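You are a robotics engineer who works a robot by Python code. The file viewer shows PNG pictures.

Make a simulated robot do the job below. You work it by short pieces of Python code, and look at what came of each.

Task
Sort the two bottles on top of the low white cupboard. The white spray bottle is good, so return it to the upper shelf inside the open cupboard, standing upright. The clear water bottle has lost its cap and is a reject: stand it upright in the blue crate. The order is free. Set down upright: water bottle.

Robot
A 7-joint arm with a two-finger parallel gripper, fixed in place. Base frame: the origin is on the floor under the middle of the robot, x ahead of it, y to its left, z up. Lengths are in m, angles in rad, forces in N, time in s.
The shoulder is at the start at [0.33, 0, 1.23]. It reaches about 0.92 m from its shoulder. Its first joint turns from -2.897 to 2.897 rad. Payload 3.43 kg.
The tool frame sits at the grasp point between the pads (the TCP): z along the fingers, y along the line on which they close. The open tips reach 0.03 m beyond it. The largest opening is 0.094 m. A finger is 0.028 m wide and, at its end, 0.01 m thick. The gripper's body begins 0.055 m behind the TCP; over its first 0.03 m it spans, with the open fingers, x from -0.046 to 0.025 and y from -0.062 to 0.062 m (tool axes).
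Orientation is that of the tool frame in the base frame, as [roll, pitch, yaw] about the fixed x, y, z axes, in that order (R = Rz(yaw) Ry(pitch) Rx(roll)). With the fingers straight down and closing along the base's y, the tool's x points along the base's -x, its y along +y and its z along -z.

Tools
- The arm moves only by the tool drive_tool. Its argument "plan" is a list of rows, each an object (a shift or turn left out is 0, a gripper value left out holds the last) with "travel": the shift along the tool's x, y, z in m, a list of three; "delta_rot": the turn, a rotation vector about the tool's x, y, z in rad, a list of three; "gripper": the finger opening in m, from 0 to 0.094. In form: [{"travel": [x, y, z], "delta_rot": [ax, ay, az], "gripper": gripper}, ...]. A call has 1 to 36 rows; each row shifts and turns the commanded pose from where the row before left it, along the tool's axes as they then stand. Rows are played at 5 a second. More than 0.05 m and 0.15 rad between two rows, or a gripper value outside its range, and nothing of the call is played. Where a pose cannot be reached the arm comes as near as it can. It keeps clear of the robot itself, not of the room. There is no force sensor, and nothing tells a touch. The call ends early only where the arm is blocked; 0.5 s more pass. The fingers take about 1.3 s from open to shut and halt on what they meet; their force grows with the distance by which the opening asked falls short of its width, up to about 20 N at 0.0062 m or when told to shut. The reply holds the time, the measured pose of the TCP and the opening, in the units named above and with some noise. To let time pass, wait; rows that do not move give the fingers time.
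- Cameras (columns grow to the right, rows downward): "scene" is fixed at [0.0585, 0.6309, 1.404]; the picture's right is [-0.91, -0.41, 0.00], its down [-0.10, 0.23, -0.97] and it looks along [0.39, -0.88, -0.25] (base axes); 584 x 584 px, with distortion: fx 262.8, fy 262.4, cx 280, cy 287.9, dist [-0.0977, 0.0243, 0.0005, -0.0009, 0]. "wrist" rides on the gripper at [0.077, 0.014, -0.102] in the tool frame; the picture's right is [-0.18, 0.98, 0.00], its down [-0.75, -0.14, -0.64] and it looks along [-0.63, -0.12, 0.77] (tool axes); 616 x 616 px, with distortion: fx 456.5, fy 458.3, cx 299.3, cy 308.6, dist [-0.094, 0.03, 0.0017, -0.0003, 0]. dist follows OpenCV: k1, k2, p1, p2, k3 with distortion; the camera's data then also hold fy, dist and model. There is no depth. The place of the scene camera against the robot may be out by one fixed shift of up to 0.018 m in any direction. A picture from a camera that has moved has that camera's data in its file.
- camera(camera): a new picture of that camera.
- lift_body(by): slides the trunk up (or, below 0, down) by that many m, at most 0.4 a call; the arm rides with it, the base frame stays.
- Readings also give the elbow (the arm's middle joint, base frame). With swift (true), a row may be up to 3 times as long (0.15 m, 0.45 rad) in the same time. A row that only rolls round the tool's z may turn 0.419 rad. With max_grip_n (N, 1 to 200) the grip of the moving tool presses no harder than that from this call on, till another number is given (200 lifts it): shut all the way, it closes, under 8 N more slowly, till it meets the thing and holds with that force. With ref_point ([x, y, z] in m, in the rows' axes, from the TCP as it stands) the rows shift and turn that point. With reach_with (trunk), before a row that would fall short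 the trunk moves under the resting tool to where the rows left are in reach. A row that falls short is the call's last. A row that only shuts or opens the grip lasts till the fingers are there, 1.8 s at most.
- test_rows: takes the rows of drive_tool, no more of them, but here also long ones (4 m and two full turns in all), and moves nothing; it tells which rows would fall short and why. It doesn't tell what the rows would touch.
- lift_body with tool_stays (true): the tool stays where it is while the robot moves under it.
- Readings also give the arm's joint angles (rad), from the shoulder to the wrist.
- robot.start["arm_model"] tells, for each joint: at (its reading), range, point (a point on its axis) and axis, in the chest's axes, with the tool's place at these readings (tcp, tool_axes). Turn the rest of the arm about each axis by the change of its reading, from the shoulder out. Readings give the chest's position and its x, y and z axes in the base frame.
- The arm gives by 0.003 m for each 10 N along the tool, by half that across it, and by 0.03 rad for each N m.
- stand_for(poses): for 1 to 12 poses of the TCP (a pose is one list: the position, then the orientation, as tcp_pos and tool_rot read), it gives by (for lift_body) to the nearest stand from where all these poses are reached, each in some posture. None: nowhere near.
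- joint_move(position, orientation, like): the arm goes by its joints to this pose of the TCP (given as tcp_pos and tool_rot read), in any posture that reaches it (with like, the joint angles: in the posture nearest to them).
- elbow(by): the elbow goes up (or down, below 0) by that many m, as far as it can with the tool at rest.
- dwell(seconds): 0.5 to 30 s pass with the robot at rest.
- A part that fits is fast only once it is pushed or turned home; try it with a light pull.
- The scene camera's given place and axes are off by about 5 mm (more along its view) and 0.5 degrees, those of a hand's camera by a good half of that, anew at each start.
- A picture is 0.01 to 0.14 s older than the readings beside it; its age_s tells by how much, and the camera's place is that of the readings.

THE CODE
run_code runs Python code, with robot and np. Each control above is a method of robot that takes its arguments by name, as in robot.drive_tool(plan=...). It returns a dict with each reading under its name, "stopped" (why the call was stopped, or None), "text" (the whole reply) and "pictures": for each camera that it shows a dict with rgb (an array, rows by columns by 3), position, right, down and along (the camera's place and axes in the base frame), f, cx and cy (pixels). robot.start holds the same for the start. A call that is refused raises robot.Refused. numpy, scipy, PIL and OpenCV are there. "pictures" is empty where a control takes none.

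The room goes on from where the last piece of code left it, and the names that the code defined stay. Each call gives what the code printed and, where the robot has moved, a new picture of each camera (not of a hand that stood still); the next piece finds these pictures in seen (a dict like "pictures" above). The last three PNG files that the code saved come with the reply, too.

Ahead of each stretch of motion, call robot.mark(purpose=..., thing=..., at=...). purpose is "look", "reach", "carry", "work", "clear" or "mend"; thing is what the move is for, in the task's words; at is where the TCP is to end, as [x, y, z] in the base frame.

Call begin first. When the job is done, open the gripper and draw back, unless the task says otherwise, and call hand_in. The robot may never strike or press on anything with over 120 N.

Request:
begin()

```text
The code runs in /workdir/runs/start0.
time_s: 0.0
tcp_pos: [0.1257, -0.5308, 1.1565]
tool_rot: [3.141, 0.0, 3.141]
opening: 0.094
joint angles: [1.23, 1.777, 1.421, 1.635, 1.353, 1.703, 0.246]
elbow: [0.4185, -0.3517, 1.3129]
trunk travel left (down, up): [-0.425, 0.185]
chest position: [0.3296, 0.0001, 1.2298]
chest axes: [[1.0, 0.0004, -0.0001], [-0.0004, 1.0, 0.0001], [0.0001, -0.0001, 1.0]]
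at 0 s; pictures: scene, wrist
```

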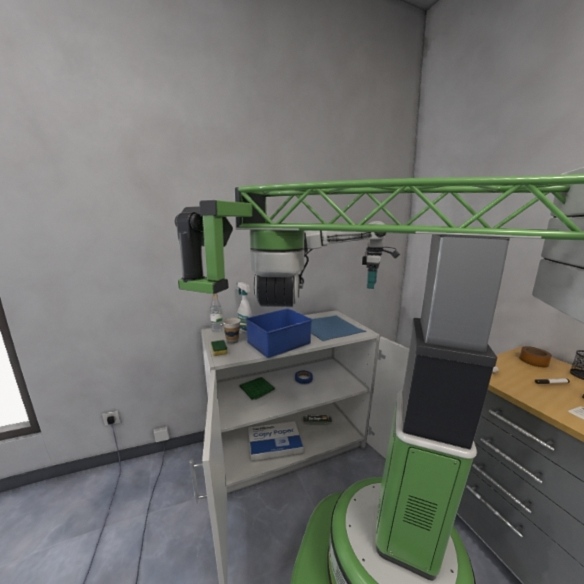

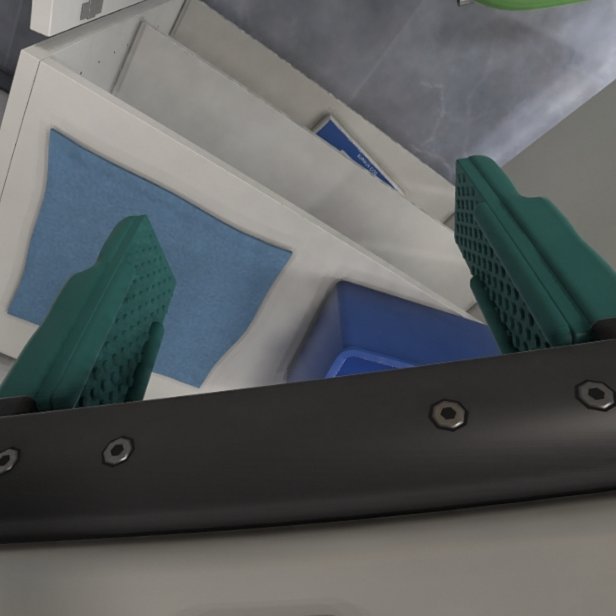

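```python
import cv2
from PIL import Image
print(robot.start.keys())
for k,v in robot.start.items():
    if k!='pictures': print(k, v)
for c,p in robot.start['pictures'].items():
    print(c,{k:v for k,v in p.items() if k!='rgb'})
s=robot.start['pictures']['scene']['rgb']
Image.fromarray(s[260:400,180:400]).resize((1540,980),Image.LANCZOS).save('a.png')
Image.fromarray(s[270:584,170:484]).resize((1256,1256),Image.LANCZOS).save('b.png')
Image.fromarray(s[150:330,150:450]).resize((1500,900),Image.LANCZOS).save('c.png')
```

```text
dict_keys(['stopped', 'text', 'time_s', 'tcp_pos', 'tool_rot', 'opening', 'joint angles', 'elbow', 'trunk travel left (down, up)', 'chest position', 'chest axes', 'pictures', 'arm_model'])
stopped None
text time_s: 0.0
tcp_pos: [0.1257, -0.5308, 1.1565]
tool_rot: [3.141, 0.0, 3.141]
opening: 0.094
joint angles: [1.23, 1.777, 1.421, 1.635, 1.353, 1.703, 0.246]
elbow: [0.4185, -0.3517, 1.3129]
trunk travel left (down, up): [-0.425, 0.185]
chest position: [0.3296, 0.0001, 1.2298]
chest axes: [[1.0, 0.0004, -0.0001], [-0.0004, 1.0, 0.0001], [0.0001, -0.0001, 1.0]]
time_s 0.0
tcp_pos [0.1257, -0.5308, 1.1565]
tool_rot [3.141, 0.0, 3.141]
opening 0.094
joint angles [1.23, 1.777, 1.421, 1.635, 1.353, 1.703, 0.246]
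elbow [0.4185, -0.3517, 1.3129]
trunk travel left (down, up) [-0.425, 0.185]
chest position [0.3296, 0.0001, 1.2298]
chest axes [[1.0, 0.0004, -0.0001], [-0.0004, 1.0, 0.0001], [0.0001, -0.0001, 1.0]]
arm_model {'at': [1.23046, 1.77744, 1.42052, 1.6345, 1.3528, 1.70396, 0.24644], 'range': [[-2.86234, 2.86234], [-1.15192, 2.16421], [-2.56563, 2.56563], [0.03491, 2.56563], [-2.86234, 2.86234], [-2.00713, 2.00713], [-3.00197, 3.00197]], 'point': [[-0.0001, 0.0002, 0.1002], [-0.0001, 0.0001, 0.0002], [0.0363, -0.1025, 0.0231], [0.0858, -0.3534, 0.0819], [-0.0054, -0.4141, 0.104], [-0.2047, -0.5309, 0.1337], [-0.2047, -0.5309, 0.0637]], 'axis': [[0.0001, -0.0001, -1.0], [-0.9426, -0.3338, 0.0], [0.3267, -0.9225, 0.2054], [-0.0733, -0.2414, -0.9677], [-0.9612, -0.2417, 0.1331], [0.2439, -0.9698, -0.0001], [-0.0003, 0.0, -1.0]], 'slides': [False, False, False, False, False, False, False], 'tcp': [-0.2048, -0.5309, -0.0713], 'tool_axes': [[-1.0, 0.0001, 0.0003], [0.0001, 1.0, 0.0], [-0.0003, 0.0, -1.0]]}
scene {'position': array([0.0585, 0.6309, 1.404 ]), 'right': array([-0.9134, -0.4071,  0.    ]), 'down': array([-0.1032,  0.2316, -0.9673]), 'along': array([ 0.3938, -0.8835, -0.2536]), 'f': 262.8, 'cx': 280.0, 'cy': 287.9, 'fy': 262.4, 'dist': array([-0.0977,  0.0243,  0.0005, -0.0009,  0.    ]), 'model': 'radial', 'age_s': 0.085}
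wrist {'position': array([ 0.0481, -0.5166,  1.2609]), 'right': array([ 1.834e-01,  9.831e-01, -2.000e-04]), 'down': array([ 0.7541, -0.1406,  0.6415]), 'along': array([ 0.6307, -0.1177, -0.767 ]), 'f': 456.5, 'cx': 299.3, 'cy': 308.6, 'fy': 458.3, 'dist': array([-0.094 ,  0.03  ,  0.0017, -0.0003,  0.    ]), 'model': 'radial', 'age_s': 0.023}
at 0 s; pictures: a.png, b.png, c.png
```

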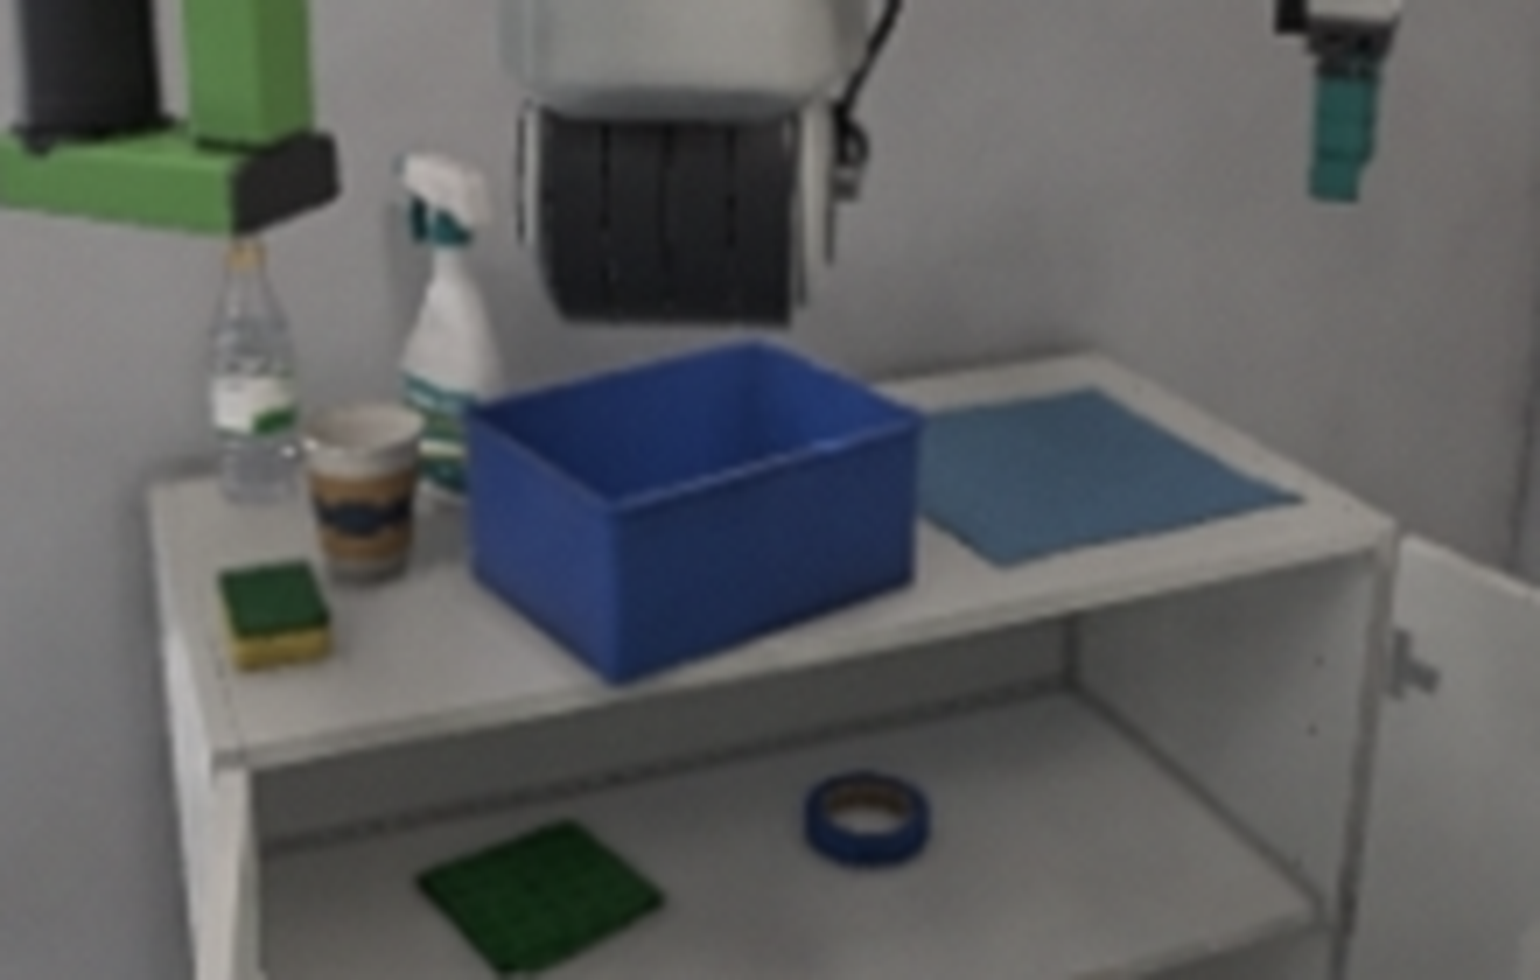

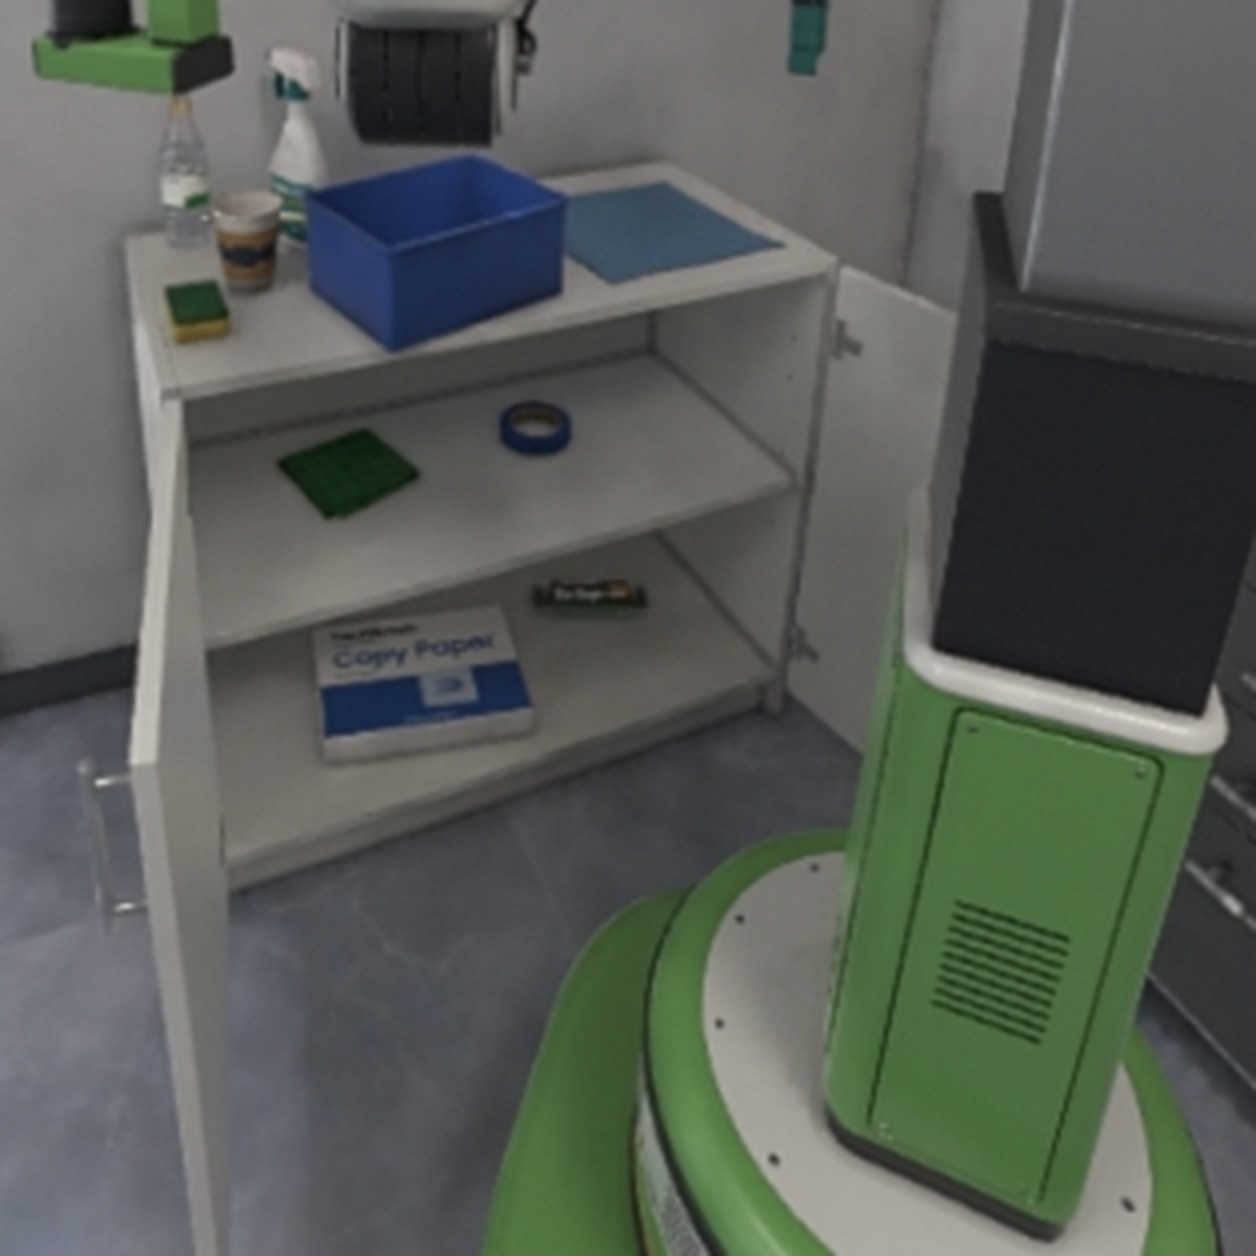

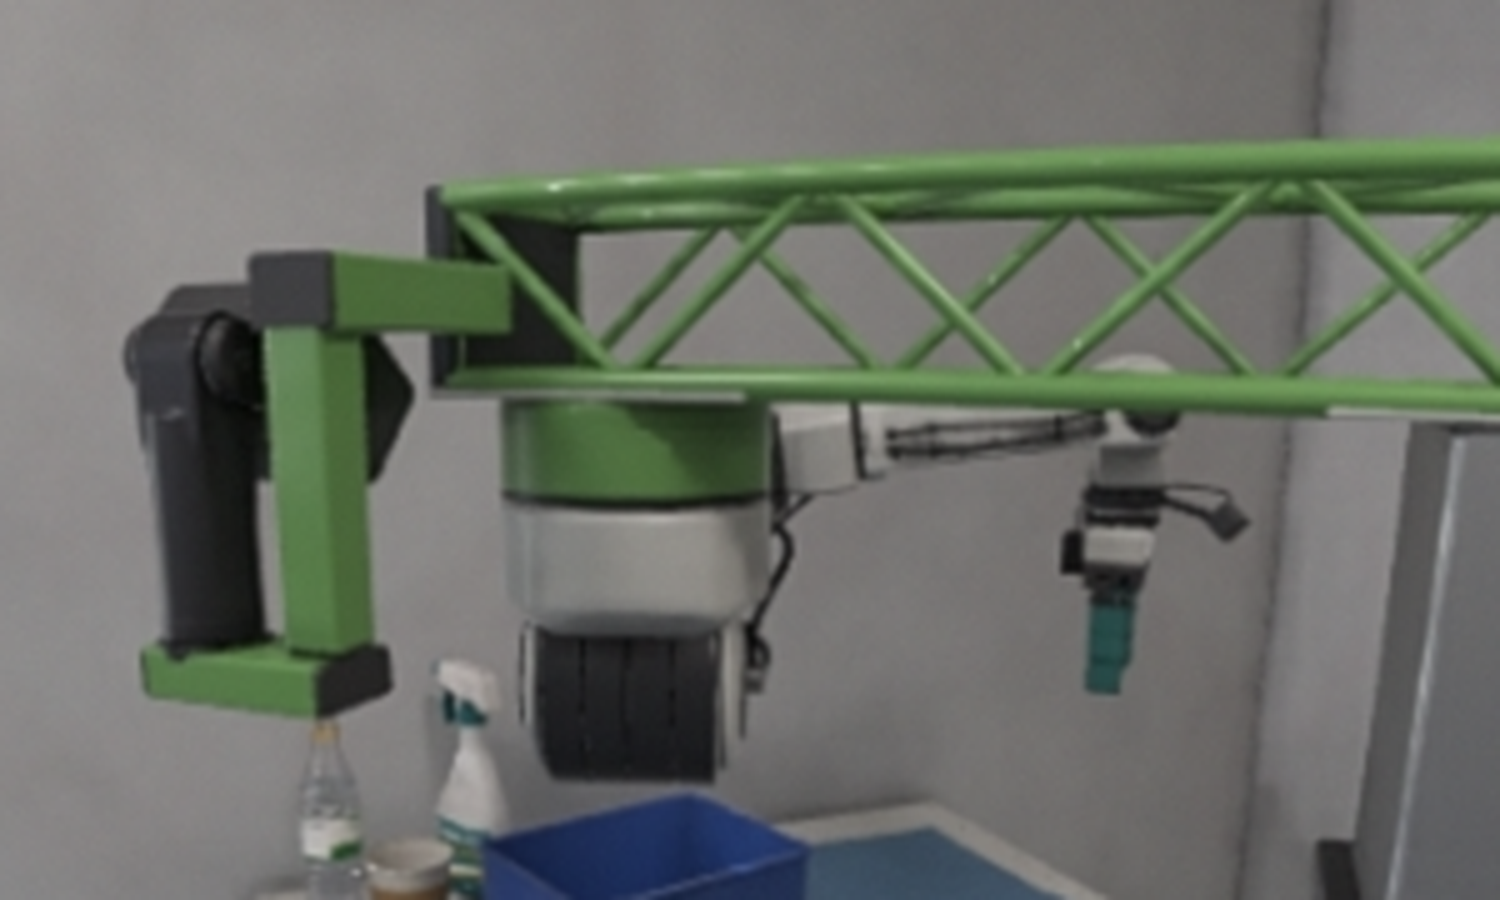

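```python
from scipy.spatial.transform import Rotation as Rot
from scipy.optimize import least_squares
np.set_printoptions(precision=4,suppress=True)
def Kof(p): return np.array([[p['f'],0,p['cx']],[0,p['fy'],p['cy']],[0,0,1.]])
def Rof(p): return np.array([p['right'],p['down'],p['along']])
def ray(p,uv):
    n=cv2.undistortPointsIter(np.array([[uv]],float),Kof(p),np.array(p['dist'],float),None,None,(cv2.TERM_CRITERIA_COUNT|cv2.TERM_CRITERIA_EPS,100,1e-9))[0,0]
    d=Rof(p).T@np.array([n[0],n[1],1]); return np.array(p['position']),d/np.linalg.norm(d)
def proj(p,X):
    X=np.atleast_2d(np.array(X,float)); c=(X-np.array(p['position']))@Rof(p).T
    uv,_=cv2.projectPoints(c,np.zeros(3),np.zeros(3),Kof(p),np.array(p['dist'],float)); return uv[:,0]
def onz(p,uv,z):
    o,d=ray(p,uv); return o+d*(z-o[2])/d[2]
def tri(*obs):
    A=np.zeros((3,3));b=np.zeros(3);rs=[]
    for p,uv in obs:
        o,d=ray(p,uv);M=np.eye(3)-np.outer(d,d);A+=M;b+=M@o;rs.append((o,M))
    X=np.linalg.solve(A,b); return X,[round(float(np.linalg.norm(M@(X-o))),4) for o,M in rs]
S0=robot.start['pictures']['scene'];W0=robot.start['pictures']['wrist']
A=lambda x,y:(180+(x+.5)/7-.5,260+(y+.5)/7-.5)
B=lambda x,y:(170+(x+.5)/4-.5,270+(y+.5)/4-.5)
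for n,a,w in [('cloth fr',A(1303,497),(51,128)),('cloth fl',A(1003,566),(291,252)),('cloth br',A(1097,388),(8,313)),('cup corner',A(1395,522),(22,48)),('crate bottom fr',A(914,580),(340,281)),('crate top fr',A(920,415),(342,350)),('shelf fr',B(795,487),(144,22))]:
    print(n,tri((S0,a),(W0,w)))
def crop(p,x0,y0,x1,y1,k,name):
    im=p['rgb'] if isinstance(p,dict) else p
    Image.fromarray(im[y0:y1,x0:x1]).resize(((x1-x0)*k,(y1-y0)*k),Image.LANCZOS).save(name)
crop(W0,0,0,616,420,2,'a.png')
```

```text
cloth fr (array([ 0.1562, -0.7931,  0.8014]), [0.0112, 0.0112])
cloth fl (array([ 0.3509, -0.5825,  0.7969]), [0.0085, 0.0085])
cloth br (array([ 0.3732, -0.9939,  0.7927]), [0.0062, 0.0062])
cup corner (array([ 0.0828, -0.7836,  0.7983]), [0.0119, 0.0119])
crate bottom fr (array([ 0.4031, -0.5296,  0.7992]), [0.0083, 0.0083])
crate top fr (array([ 0.4048, -0.5361,  0.9217]), [0.0099, 0.0099])
shelf fr (array([ 0.1059, -0.7813,  0.4245]), [0.0079, 0.0079])
at 0 s; pictures: a.png
```

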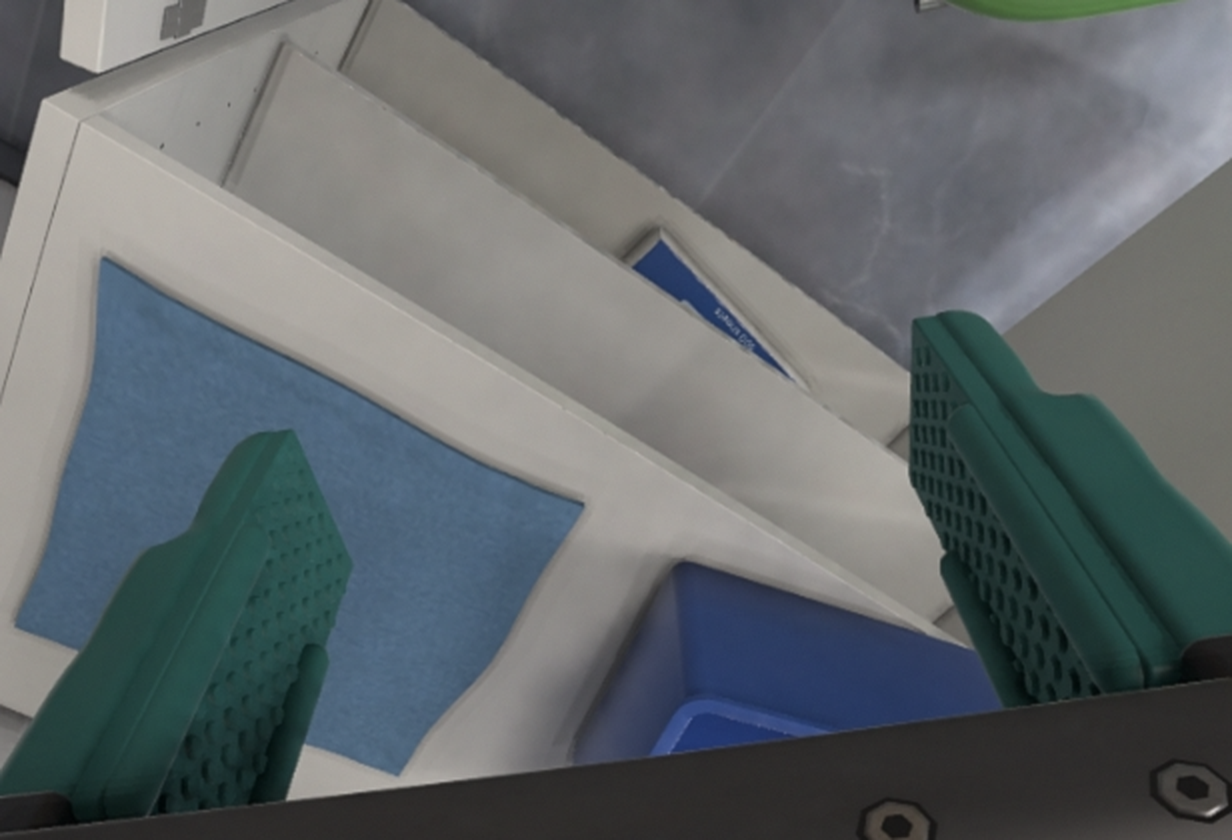

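```python
z=0.80
for n,a in [('fl',A(217,755)),('fr',A(1395,522)),('bl',A(148,485)),('br',A(1095,350)),('water base front',A(260,503)),('spray base front',A(455,502)),('cup base front',A(368,583)),('sponge',A(283,668)),('crate b fl',A(617,685)),('crate b bl',A(473,578)),('crate b fr',A(914,580))]:
    print(n,onz(S0,a,z))
for n,a in [('crate t fl',A(612,507)),('crate t bl',A(468,408)),('crate t fr',A(922,413)),('crate t br',A(757,342))]:
    print(n,onz(S0,a,0.925))
for n,a in [('shelf fl',B(205,645)),('shelf fr',B(795,487)),('shelf br',B(652,350)),('tape',B(536,438)),('green',B(348,475)),('g1',B(279,464)),('g2',B(368,430)),('g3',B(420,472)),('g4',B(332,518))]:
    print(n,onz(S0,a,0.43))
print('door top end',onz(S0,B(145,765),0.8), 'door R',onz(S0,B(845,268),0.8),onz(S0,B(950,313),0.8))
print('floor fr', onz(S0,B(775,712),0),onz(S0,B(235,900),0))
tcp=np.array(robot.start['tcp_pos'])
print(proj(S0,[tcp+[0,.052,-.03],tcp+[0,-.052,-.03],tcp+[0.014,.052,-.03],tcp+[-0.014,.052,-.03]]))
crop(S0,350,215,410,300,12,'a.png')
```

```text
fl [ 0.7236 -0.1398  0.8   ]
fr [ 0.0946 -0.7807  0.8   ]
bl [ 1.034  -0.4442  0.8   ]
br [ 0.4013 -1.0903  0.8   ]
water base front [ 0.9285 -0.4542  0.8   ]
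spray base front [ 0.7881 -0.5212  0.8   ]
cup base front [ 0.7706 -0.3724  0.8   ]
sponge [ 0.7516 -0.2444  0.8   ]
crate b fl [ 0.5416 -0.3167  0.8   ]
crate b bl [ 0.7057 -0.4111  0.8   ]
crate b fr [ 0.4122 -0.5383  0.8   ]
crate t fl [ 0.5434 -0.3169  0.925 ]
crate t bl [ 0.7145 -0.4274  0.925 ]
crate t fr [ 0.4144 -0.5503  0.925 ]
crate t br [ 0.5805 -0.6452  0.925 ]
shelf fl [ 0.7271 -0.1733  0.43  ]
shelf fr [ 0.1136 -0.774   0.43  ]
shelf br [ 0.4037 -1.0909  0.43  ]
tape [ 0.5082 -0.745   0.43  ]
green [ 0.7333 -0.5405  0.43  ]
g1 [ 0.8418 -0.5206  0.43  ]
g2 [ 0.761  -0.6571  0.43  ]
g3 [ 0.6384 -0.5915  0.43  ]
g4 [ 0.7059 -0.4441  0.43  ]
door top end [0.4465 0.2356 0.8   ] door R [ 0.0821 -0.7516  0.8   ] [-0.0486 -0.665   0.8   ]
floor fr [ 0.0983 -0.7767  0.    ] [ 0.7159 -0.1693  0.    ]
[[373.959  288.9952]
 [375.9074 283.5785]
 [370.5033 288.6436]
 [377.4406 289.3498]]
at 0 s; pictures: a.png
```

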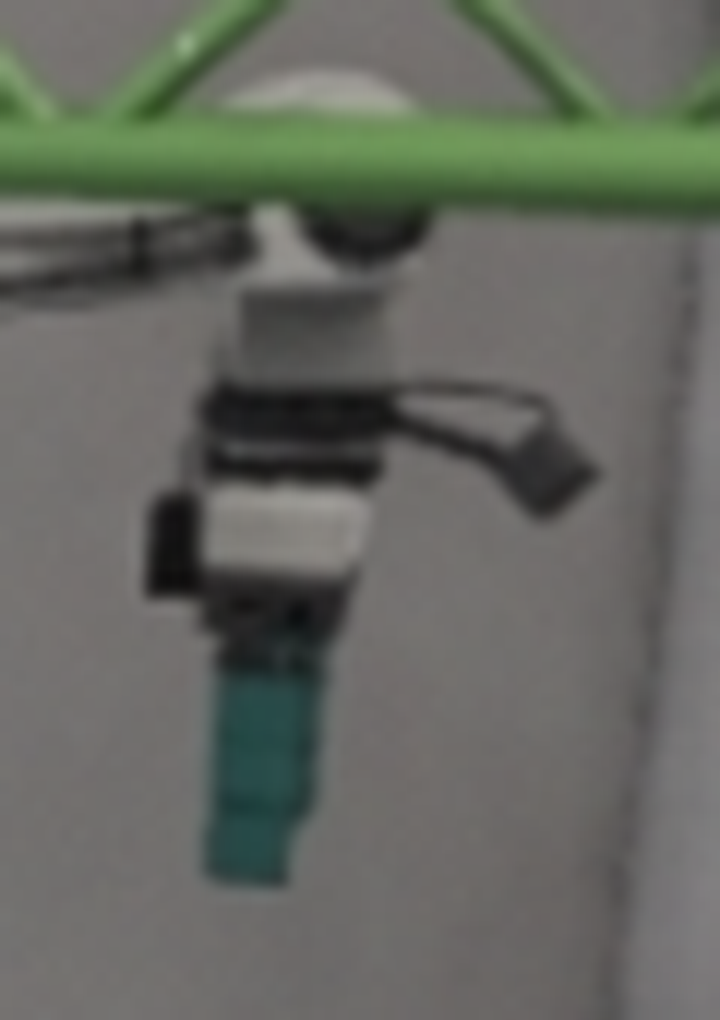

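```python
AM=robot.start['arm_model']
q0=np.array(AM['at']);PT=np.array(AM['point']);AX=np.array(AM['axis']);AX/=np.linalg.norm(AX,axis=1)[:,None];RG=np.array(AM['range'])
T0=np.eye(4);T0[:3,:3]=np.array(AM['tool_axes']).T;T0[:3,3]=AM['tcp']
def fk(q,cz=1.2298,full=False):
    T=np.eye(4);T[:3,3]=[0.3296,0,cz];pts=[];axs=[]
    for i in range(7):
        pts.append(T[:3,:3]@PT[i]+T[:3,3]);axs.append(T[:3,:3]@AX[i])
        R=Rot.from_rotvec(AX[i]*(q[i]-q0[i])).as_matrix();M=np.eye(4);M[:3,:3]=R;M[:3,3]=PT[i]-R@PT[i];T=T@M
    T=T@T0
    return (T,np.array(pts),np.array(axs)) if full else T
T,p,a=fk(np.zeros(7),full=True);print(T,p,a,sep='\n')
# heights
def onvert(p,uv,xy):
    o,d=ray(p,uv);t=((np.array(xy)-o[:2])@d[:2])/(d[:2]@d[:2]);return o+t*d
for n,a in [('top',A(440,152)),('nozzle',A(400,165)),('back',A(490,200)),('collar',A(450,235)),('neck',A(450,262)),('sh',A(452,300)),('bodyL',A(400,385)),('bodyR',A(505,385))]:
    print(n,onvert(S0,a,(0.80,-0.55)))
for n,a in [('top',A(245,240)),('neck',A(245,268)),('lab top',A(252,380)),('lab bot',A(255,428)),('L',A(210,390)),('R',A(297,390))]:
    print(n,onvert(S0,a,(0.945,-0.48)))
print('cup',onvert(S0,A(365,428),(0.785,-0.398)))
def ony(p,uv,y):
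    o,d=ray(p,uv);return o+d*(y-o[1])/d[1]
C=lambda x,y:(150+(x+.5)/5-.5,150+(y+.5)/5-.5)
for n,a in [('mount bottom',C(350,700)),('mount end',C(150,690)),('head top',C(200,290)),('shoulder bottom',C(630,775)),('boom low',C(630,400)),('post',C(320,650))]:
    print(n,ony(S0,a,0.0),ony(S0,a,0.03))
```

```text
[[-1.      0.      0.0003  0.3299]
 [ 0.      1.     -0.0002 -0.0646]
 [-0.0003 -0.0002 -1.      0.325 ]
 [ 0.      0.      0.      1.    ]]
[[ 0.3295  0.0002  1.33  ]
 [ 0.3296  0.0002  1.23  ]
 [ 0.3297  0.0002  1.1188]
 [ 0.3672  0.0001  0.859 ]
 [ 0.3297  0.0001  0.7538]
 [ 0.3299 -0.0646  0.53  ]
 [ 0.3299 -0.0646  0.46  ]]
[[ 0.0001 -0.0001 -1.    ]
 [ 0.     -1.      0.0002]
 [ 0.0002 -0.0001 -1.    ]
 [-0.     -1.      0.0002]
 [ 0.0003 -0.0002 -1.    ]
 [ 0.     -1.      0.0002]
 [ 0.0003 -0.0002 -1.    ]]
top [ 0.8055 -0.5465  1.0793]
nozzle [ 0.8312 -0.5292  1.0703]
back [ 0.7735 -0.5658  1.0397]
collar [ 0.8009 -0.5494  1.0124]
neck [ 0.8016 -0.549   0.9904]
sh [ 0.8012 -0.5492  0.9591]
bodyL [ 0.8374 -0.5248  0.8904]
bodyR [ 0.7671 -0.5694  0.8861]
top [ 0.9455 -0.4796  1.0097]
neck [ 0.9466 -0.4787  0.9869]
lab top [ 0.947  -0.4784  0.8934]
lab bot [ 0.9473 -0.4782  0.8523]
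L [ 0.9724 -0.4569  0.8882]
R [ 0.9194 -0.4995  0.882 ]
cup [ 0.7842 -0.3986  0.9085]
mount bottom [0.5421 0.     1.1959] [0.5191 0.03   1.2058]
mount end [0.7079 0.     1.1847] [0.677  0.03   1.1951]
head top [0.6378 0.     1.4417] [0.6102 0.03   1.4399]
shoulder bottom [0.3531 0.     1.1733] [0.3391 0.03   1.1843]
boom low [0.3522 0.     1.3785] [0.3382 0.03   1.3797]
post [0.5626 0.     1.2255] [0.5386 0.03   1.234 ]
at 0 s; pictures: none, as the robot has not moved
```

```python
def Rtool(az,pitch):
    az=np.radians(az);pi=np.radians(pitch)
    z=np.array([np.cos(az)*np.cos(pi),np.sin(az)*np.cos(pi),-np.sin(pi)])
    x=np.array([np.cos(az)*np.sin(pi),np.sin(az)*np.sin(pi),np.cos(pi)])
    return np.array([x,np.cross(z,x),z]).T
def ik(P,R,qs,cz=1.2298,it=200):
    q=np.array(qs,float).copy()
    for _ in range(it):
        T,p,a=fk(q,cz,True)
        e=np.r_[P-T[:3,3],Rot.from_matrix(R@T[:3,:3].T).as_rotvec()]
        if np.linalg.norm(e)<1e-5:break
        J=np.r_[np.cross(a,T[:3,3]-p).T,a.T]
        dq=J.T@np.linalg.solve(J@J.T+1e-4*np.eye(6),e)
        dq*=min(1,0.15/np.abs(dq).max());q=np.clip(q+dq,RG[:,0],RG[:,1])
    return q,np.linalg.norm(e)
from scipy.spatial.transform import Slerp
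def simpath(q,poses,cz=1.2298,n=10,show=True):
    for P,R,*c in poses:
        T=fk(q,cz);P0=T[:3,3];sl=Slerp([0,1],Rot.from_matrix([T[:3,:3],R]));c1=c[0] if c else cz;c0=cz
        for t in np.linspace(0,1,n+1)[1:]:
            cz=c0+(c1-c0)*t
            q,e=ik(P0+(np.array(P)-P0)*t,sl(t).as_matrix(),q,cz)
        T,p,a=fk(q,cz,True)
        if show:print(np.round(P,3),'q',np.round(q,2),'err %.3f'%e,'elbow',np.round(p[3],2),'wrist',np.round(p[5],2))
    return q
O=np.array([0.085,-0.783,0]);U=np.array([0.70,0.714,0]);N=np.array([0.714,-0.70,0]);Z=np.array([0,0,1.])
cb=lambda u,n,z:O+u*U+n*N+z*Z
sp=np.array([0.80,-0.55,1.0])
for az in(-45,-30,-60):
    print(az)
    R=Rtool(az,15);h=np.array([np.cos(np.radians(az)),np.sin(np.radians(az)),0])
    q=simpath(q0,[(sp-0.17*h+0.12*Z,R),(sp,R),(sp+0.17*Z,R),(cb(0.45,-0.1,1.1),Rtool(-60,15)),(cb(0.45,-0.1,0.66),Rtool(-60,15),1.05),(cb(0.45,0.12,0.63),Rtool(-60,15),1.05)])
```

```text
-45
[ 0.68 -0.43  1.12] q [ 0.17  2.16  2.44  2.33  2.86  1.28 -2.55] err 0.284 elbow [ 0.64 -0.08  1.41] wrist [ 0.55 -0.29  1.17]
[ 0.8  -0.55  1.  ] q [ 0.42  1.81  2.57  1.57  2.86  0.95 -2.65] err 0.367 elbow [ 0.66 -0.17  1.29] wrist [ 0.66 -0.43  1.07]
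[ 0.8  -0.55  1.17] q [ 0.15  1.87  2.07  1.73  2.86  0.91 -2.03] err 0.095 elbow [ 0.68 -0.09  1.32] wrist [ 0.67 -0.41  1.22]
[ 0.329 -0.392  1.1  ] q [ 1.1   2.12  2.46  2.57  2.55  2.01 -2.92] err 0.195 elbow [ 0.46 -0.31  1.4 ] wrist [ 0.23 -0.29  1.15]
[ 0.329 -0.392  0.66 ] q [ 1.21  1.4   2.57  2.19  2.86  2.01 -2.95] err 0.273 elbow [ 0.44 -0.34  0.96] wrist [ 0.17 -0.25  0.77]
[ 0.486 -0.546  0.63 ] q [ 0.93  1.48  2.57  1.72  2.86  1.47 -2.81] err 0.400 elbow [ 0.53 -0.31  0.99] wrist [ 0.33 -0.43  0.74]
-30
[ 0.653 -0.465  1.12 ] q [ 0.24  1.81  2.09  2.23  2.86  1.71 -2.2 ] err 0.000 elbow [ 0.68 -0.12  1.3 ] wrist [ 0.48 -0.37  1.17]
[ 0.8  -0.55  1.  ] q [ 0.51  1.78  2.57  1.55  2.86  1.14 -2.51] err 0.023 elbow [ 0.64 -0.2   1.28] wrist [ 0.63 -0.45  1.06]
[ 0.8  -0.55  1.17] q [ 0.43  2.13  2.44  1.72  2.66  1.04 -2.36] err 0.000 elbow [ 0.62 -0.16  1.4 ] wrist [ 0.63 -0.45  1.22]
[ 0.329 -0.392  1.1  ] q [ 1.1   2.12  2.46  2.57  2.55  2.01 -2.92] err 0.195 elbow [ 0.46 -0.31  1.4 ] wrist [ 0.23 -0.29  1.15]
[ 0.329 -0.392  0.66 ] q [ 1.21  1.4   2.57  2.19  2.86  2.01 -2.95] err 0.273 elbow [ 0.44 -0.34  0.96] wrist [ 0.17 -0.25  0.77]
[ 0.486 -0.546  0.63 ] q [ 0.93  1.48  2.57  1.72  2.86  1.47 -2.81] err 0.400 elbow [ 0.53 -0.31  0.99] wrist [ 0.33 -0.43  0.74]
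-60
[ 0.715 -0.403  1.12 ] q [-0.06  0.53  1.08  2.31  2.86  1.22 -0.36] err 0.069 elbow [ 0.54 -0.02  0.92] wrist [ 0.62 -0.23  1.17]
[ 0.8  -0.55  1.  ] q [ 0.97  0.53 -0.08  1.58  2.86  0.82  0.2 ] err 0.103 elbow [ 0.46 -0.18  0.93] wrist [ 0.7  -0.38  1.05]
[ 0.8  -0.55  1.17] q [ 0.23  0.97  1.01  1.73  2.86  0.97 -0.58] err 0.000 elbow [ 0.63 -0.1   1.04] wrist [ 0.7  -0.38  1.22]
[ 0.329 -0.392  1.1  ] q [ 1.1   2.12  2.46  2.57  2.55  2.01 -2.92] err 0.195 elbow [ 0.46 -0.31  1.4 ] wrist [ 0.23 -0.29  1.15]
[ 0.329 -0.392  0.66 ] q [ 1.21  1.4   2.57  2.19  2.86  2.01 -2.95] err 0.273 elbow [ 0.44 -0.34  0.96] wrist [ 0.17 -0.25  0.77]
[ 0.486 -0.546  0.63 ] q [ 0.93  1.48  2.57  1.72  2.86  1.47 -2.81] err 0.400 elbow [ 0.53 -0.31  0.99] wrist [ 0.33 -0.43  0.74]
at 0 s; pictures: none, as the robot has not moved
```

```python
rng=np.random.default_rng(0)
def allsol(P,R,cz,n=150):
    out=[]
    for _ in range(n):
        q,e=ik(P,R,rng.uniform(RG[:,0],RG[:,1]),cz,80)
        if e<1e-4: out.append(q)
    return out
def show(P,R,cz,n=150):
    s=allsol(P,R,cz,n);s.sort(key=lambda q:(q[1]>0,q[5]>0,q[2]))
    last=None
    for q in s:
        if last is not None and np.abs(q-last).max()<0.35:continue
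        last=q;T,p,a=fk(q,cz,True);m=np.minimum(q-RG[:,0],RG[:,1]-q).min()
        print(np.round(q,2),'m %.2f'%m,'elbow',np.round(p[3],2))
print('grasp');show(sp,Rtool(-45,20),1.23)
print('shelf');show(cb(0.45,0.12,0.63),Rtool(-55,20),1.05)
```

```text
grasp
[-1.48 -1.15  1.42  1.54 -0.06 -0.73 -1.74] m 0.00 elbow [ 0.34 -0.34  1.07]
[-1.97 -0.58  2.57  1.56 -0.   -0.85 -2.82] m 0.00 elbow [ 0.44 -0.2   0.94]
[-1.48 -1.15  1.77  1.49 -2.83  0.73  0.87] m 0.00 elbow [ 0.34 -0.34  1.08]
[-1.72 -0.69  2.49  1.49 -2.83  0.81  0.13] m 0.03 elbow [ 0.39 -0.25  0.96]
[ 1.38  1.82 -2.57  1.5  -0.25 -0.69 -0.48] m 0.00 elbow [ 0.42 -0.36  1.29]
[ 1.57  1.56 -2.18  1.52 -0.17 -0.69 -1.03] m 0.39 elbow [ 0.36 -0.37  1.21]
[ 1.65  1.33 -1.92  1.53 -0.1  -0.71 -1.44] m 0.65 elbow [ 0.34 -0.36  1.13]
[ 1.64  0.97 -1.5   1.55 -0.03 -0.76 -2.04] m 0.97 elbow [ 0.35 -0.31  1.02]
[ 1.51  0.75 -1.15  1.56 -0.01 -0.8  -2.41] m 0.59 elbow [ 0.38 -0.26  0.97]
[ 1.08  0.56 -0.44  1.56 -0.01 -0.86 -2.89] m 0.11 elbow [ 0.45 -0.19  0.93]
[ 0.57  0.59  0.29  1.55 -0.03 -0.9   3.  ] m 0.00 elbow [ 0.52 -0.14  0.94]
[ 0.29  0.74  0.78  1.54 -0.07 -0.92  2.68] m 0.33 elbow [ 0.58 -0.1   0.97]
[ 0.15  0.96  1.13  1.53 -0.11 -0.93  2.35] m 0.65 elbow [ 0.63 -0.08  1.03]
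[ 0.13  1.27  1.51  1.52 -0.18 -0.92  1.92] m 0.89 elbow [ 0.68 -0.08  1.12]
[ 0.21  1.56  1.84  1.5  -0.25 -0.89  1.5 ] m 0.60 elbow [ 0.68 -0.11  1.22]
[ 0.45  1.86  2.3   1.49 -0.3  -0.83  0.98] m 0.26 elbow [ 0.65 -0.18  1.31]
[ 1.64  1.37 -1.62  1.5  -2.86  0.7   1.24] m 0.00 elbow [ 0.34 -0.37  1.16]
[ 1.66  1.15 -1.38  1.49 -2.83  0.73  0.88] m 0.03 elbow [ 0.34 -0.34  1.09]
[ 1.61  0.92 -1.08  1.49 -2.82  0.77  0.52] m 0.04 elbow [ 0.35 -0.31  1.02]
[ 1.37  0.66 -0.56  1.49 -2.83  0.82  0.06] m 0.03 elbow [ 0.4  -0.24  0.96]
shelf
[-2.38 -0.05 -2.57  1.8   0.53 -0.72  2.57] m 0.00 elbow [ 0.35 -0.05  0.68]
[-2.86 -0.1  -2.03  1.8   0.55 -0.77  2.48] m 0.00 elbow [ 0.37 -0.05  0.68]
[-2.78 -0.86 -1.33  1.78  0.39 -1.29  1.63] m 0.08 elbow [ 0.57 -0.13  0.8 ]
[-2.58 -1.15 -1.11  1.74  0.2  -1.42  1.27] m 0.00 elbow [ 0.59 -0.2   0.88]
[-0.82 -1.15  0.85  1.51 -1.02 -0.53 -0.8 ] m 0.00 elbow [ 0.13 -0.26  0.88]
[-0.65 -0.89  1.05  1.52 -0.92 -0.33 -1.25] m 0.26 elbow [ 0.13 -0.19  0.8 ]
[-0.52 -0.66  1.16  1.6  -0.47 -0.28 -1.98] m 0.49 elbow [ 0.16 -0.14  0.75]
[-0.4  -0.36  1.34  1.74  0.22 -0.43 -3.  ] m 0.00 elbow [ 0.23 -0.08  0.7 ]
[-0.39 -0.24  1.46  1.77  0.37 -0.52  3.  ] m 0.00 elbow [ 0.27 -0.07  0.69]
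[-1.28 -0.04  2.57  1.8   0.51 -0.69  2.64] m 0.00 elbow [ 0.34 -0.05  0.68]
[-2.14 -0.07 -2.57  1.52 -2.17  0.7  -1.12] m 0.00 elbow [ 0.34 -0.06  0.68]
[-2.77 -0.84 -1.04  1.58 -2.59  1.26 -1.87] m 0.09 elbow [ 0.56 -0.13  0.79]
[-2.57 -1.15 -0.78  1.63 -2.85  1.41 -2.23] m 0.00 elbow [ 0.59 -0.2   0.87]
[-0.73 -1.06  1.18  1.75  2.86  0.46  1.4 ] m 0.00 elbow [ 0.12 -0.24  0.86]
[-0.59 -0.81  1.38  1.63 -2.86  0.3   0.55] m 0.00 elbow [ 0.13 -0.18  0.79]
[-0.46 -0.44  1.59  1.52 -2.17  0.36 -0.57] m 0.69 elbow [ 0.2  -0.1   0.71]
[-0.67 -0.13  2.11  1.51 -2.13  0.59 -0.98] m 0.46 elbow [ 0.3  -0.07  0.68]
[-1.06 -0.08  2.57  1.51 -2.15  0.64 -1.05] m 0.00 elbow [ 0.32 -0.06  0.68]
[ 2.09  1.39 -2.57  1.52 -0.93 -0.79 -0.48] m 0.00 elbow [ 0.17 -0.32  0.95]
[ 2.46  0.95 -2.13  1.52 -0.97 -0.36 -1.13] m 0.40 elbow [ 0.12 -0.21  0.82]
[ 2.61  0.69 -2.    1.58 -0.54 -0.27 -1.88] m 0.26 elbow [ 0.15 -0.14  0.75]
[ 2.65  0.6  -1.95  1.63 -0.28 -0.3  -2.25] m 0.21 elbow [ 0.17 -0.12  0.74]
[ 2.75  0.24 -1.68  1.77  0.37 -0.52  3.  ] m 0.00 elbow [ 0.27 -0.07  0.69]
[ 2.12  0.05 -0.84  1.8   0.51 -0.68  2.66] m 0.35 elbow [ 0.33 -0.05  0.68]
[ 1.64  0.04 -0.34  1.8   0.52 -0.7   2.62] m 0.38 elbow [ 0.34 -0.05  0.68]
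[ 1.24  0.04  0.07  1.8   0.52 -0.71  2.6 ] m 0.40 elbow [ 0.34 -0.05  0.68]
[ 0.18  0.47  1.58  1.8   0.54 -1.05  2.05] m 0.76 elbow [ 0.49 -0.07  0.72]
[ 0.67  1.28  2.14  1.71  0.09 -1.45  1.09] m 0.42 elbow [ 0.58 -0.24  0.92]
[ 1.01  1.52  2.51  1.65 -0.22 -1.43  0.63] m 0.06 elbow [ 0.51 -0.32  1.  ]
[ 2.06  1.44 -2.36  1.81  2.58  0.85  2.22] m 0.20 elbow [ 0.18 -0.33  0.97]
[ 2.42  1.06 -1.96  1.75  2.86  0.46  1.4 ] m 0.00 elbow [ 0.12 -0.24  0.86]
[ 2.56  0.81 -1.76  1.63 -2.86  0.3   0.55] m 0.00 elbow [ 0.13 -0.18  0.79]
[ 2.19  0.08 -0.7   1.51 -2.14  0.63 -1.04] m 0.67 elbow [ 0.31 -0.06  0.68]
[ 1.77  0.06 -0.24  1.51 -2.15  0.66 -1.07] m 0.71 elbow [ 0.33 -0.06  0.68]
[ 0.94  0.07  0.65  1.52 -2.17  0.71 -1.13] m 0.69 elbow [ 0.34 -0.06  0.68]
[ 0.29  0.19  1.44  1.52 -2.22  0.81 -1.26] m 0.64 elbow [ 0.39 -0.06  0.69]
[ 0.55  1.12  2.33  1.63 -2.82  1.4  -2.19] m 0.04 elbow [ 0.59 -0.19  0.86]
at 0 s; pictures: none, as the robot has not moved
```

```python
def avg(cam,n=8):
    ps=[robot.camera(camera=cam)['pictures'][cam] for _ in range(n)]
    p=dict(ps[-1]);p['rgb']=np.clip(np.mean([x['rgb'].astype(float) for x in ps],0),0,255).astype(np.uint8);return p
S1=avg('scene',10)
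im=S1['rgb'][275:345,200:262].astype(np.float32)
im=cv2.resize(im,None,fx=16,fy=16,interpolation=cv2.INTER_CUBIC)
im=np.clip((im+1.2*(im-cv2.GaussianBlur(im,(0,0),14))-30)*1.4,0,255).astype(np.uint8)
Image.fromarray(im).save('a.png')
```

```text
at 0 s; pictures: a.png
```

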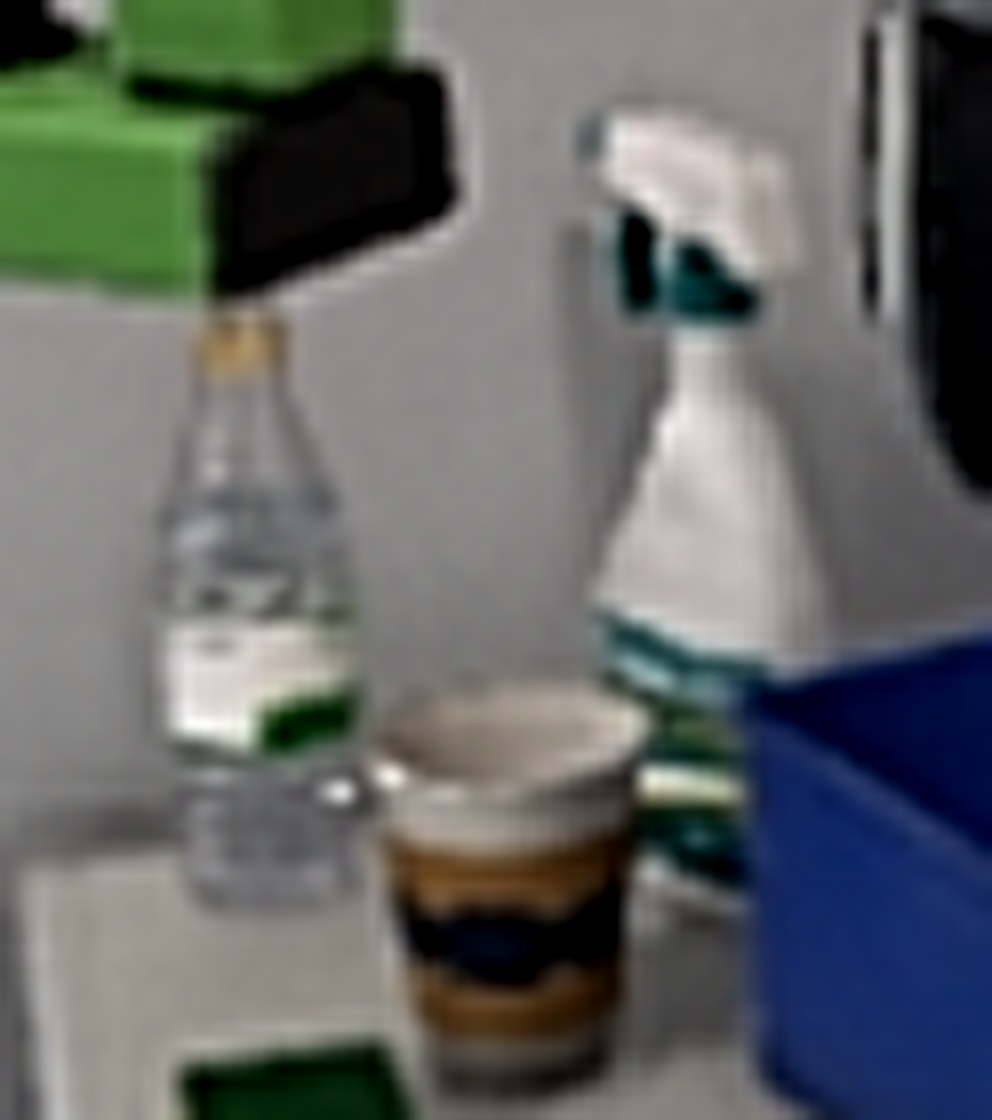

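```python
hv=lambda az:np.array([np.cos(np.radians(az)),np.sin(np.radians(az)),0])
Pl=sp-0.19*hv(-32);Pl[2]=1.12;Rl=Rtool(-32,25)
print(Pl);show(Pl,Rl,1.23,200)
```

```text
[ 0.6389 -0.4493  1.12  ]
[-0.97 -1.15  1.59  2.33  0.53 -0.98 -2.35] m 0.00 elbow [ 0.17 -0.3   1.08]
[-1.21 -0.7   2.03  2.33  0.56 -1.34 -2.8 ] m 0.20 elbow [ 0.27 -0.25  0.96]
[-2.32 -0.53 -2.57  2.12 -2.62  1.72 -0.58] m 0.00 elbow [ 0.46 -0.17  0.93]
[-1.   -1.15  1.89  2.06 -2.21  0.96  0.38] m 0.00 elbow [ 0.17 -0.31  1.09]
[-1.3  -0.67  2.45  2.07 -2.33  1.36 -0.06] m 0.12 elbow [ 0.28 -0.25  0.96]
[ 2.01  2.13 -2.24  2.12 -0.53 -0.47 -0.57] m 0.04 elbow [ 0.22 -0.31  1.41]
[ 2.09  1.97 -2.11  2.17 -0.26 -0.48 -0.97] m 0.19 elbow [ 0.18 -0.32  1.36]
[ 2.18  1.66 -1.89  2.27  0.19 -0.62 -1.66] m 0.30 elbow [ 0.15 -0.32  1.25]
[ 2.15  1.08 -1.5   2.33  0.55 -1.04 -2.43] m 0.23 elbow [ 0.18 -0.29  1.06]
[ 0.89  0.5   0.14  2.3   0.38 -1.72  2.93] m 0.07 elbow [ 0.46 -0.17  0.92]
[ 0.33  0.79  0.85  2.25  0.11 -1.87  2.48] m 0.14 elbow [ 0.59 -0.12  0.99]
[ 0.16  1.2   1.21  2.18 -0.22 -1.87  1.99] m 0.14 elbow [ 0.67 -0.09  1.11]
[ 0.18  1.78  1.62  2.11 -0.61 -1.64  1.38] m 0.37 elbow [ 0.68 -0.1   1.31]
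[ 0.35  2.16  1.97  2.07 -0.8  -1.37  1.02] m 0.00 elbow [ 0.61 -0.14  1.43]
[ 2.01  2.13 -1.87  2.17 -2.86  0.48  1.9 ] m 0.00 elbow [ 0.23 -0.3   1.42]
[ 2.13  1.83 -1.66  2.09 -2.43  0.52  1.19] m 0.34 elbow [ 0.17 -0.32  1.32]
[ 2.16  1.26 -1.33  2.06 -2.2   0.87  0.48] m 0.51 elbow [ 0.16 -0.32  1.13]
[ 2.01  0.84 -0.96  2.07 -2.27  1.21  0.11] m 0.50 elbow [ 0.23 -0.28  1.  ]
[ 1.71  0.6  -0.51  2.08 -2.38  1.44 -0.15] m 0.48 elbow [ 0.32 -0.24  0.94]
[ 1.27  0.5   0.03  2.1  -2.49  1.6  -0.36] m 0.37 elbow [ 0.39 -0.2   0.92]
[ 0.98  0.51  0.38  2.11 -2.57  1.68 -0.5 ] m 0.29 elbow [ 0.43 -0.18  0.92]
[ 0.45  0.69  1.06  2.16 -2.8   1.83 -0.85] m 0.07 elbow [ 0.54 -0.14  0.95]
[ 0.13  1.49  1.79  2.28  2.86  1.8  -1.81] m 0.00 elbow [ 0.69 -0.08  1.19]
[ 0.21  1.96  2.07  2.32  2.64  1.55 -2.26] m 0.21 elbow [ 0.67 -0.1   1.35]
at 0 s; pictures: none, as the robot has not moved
```

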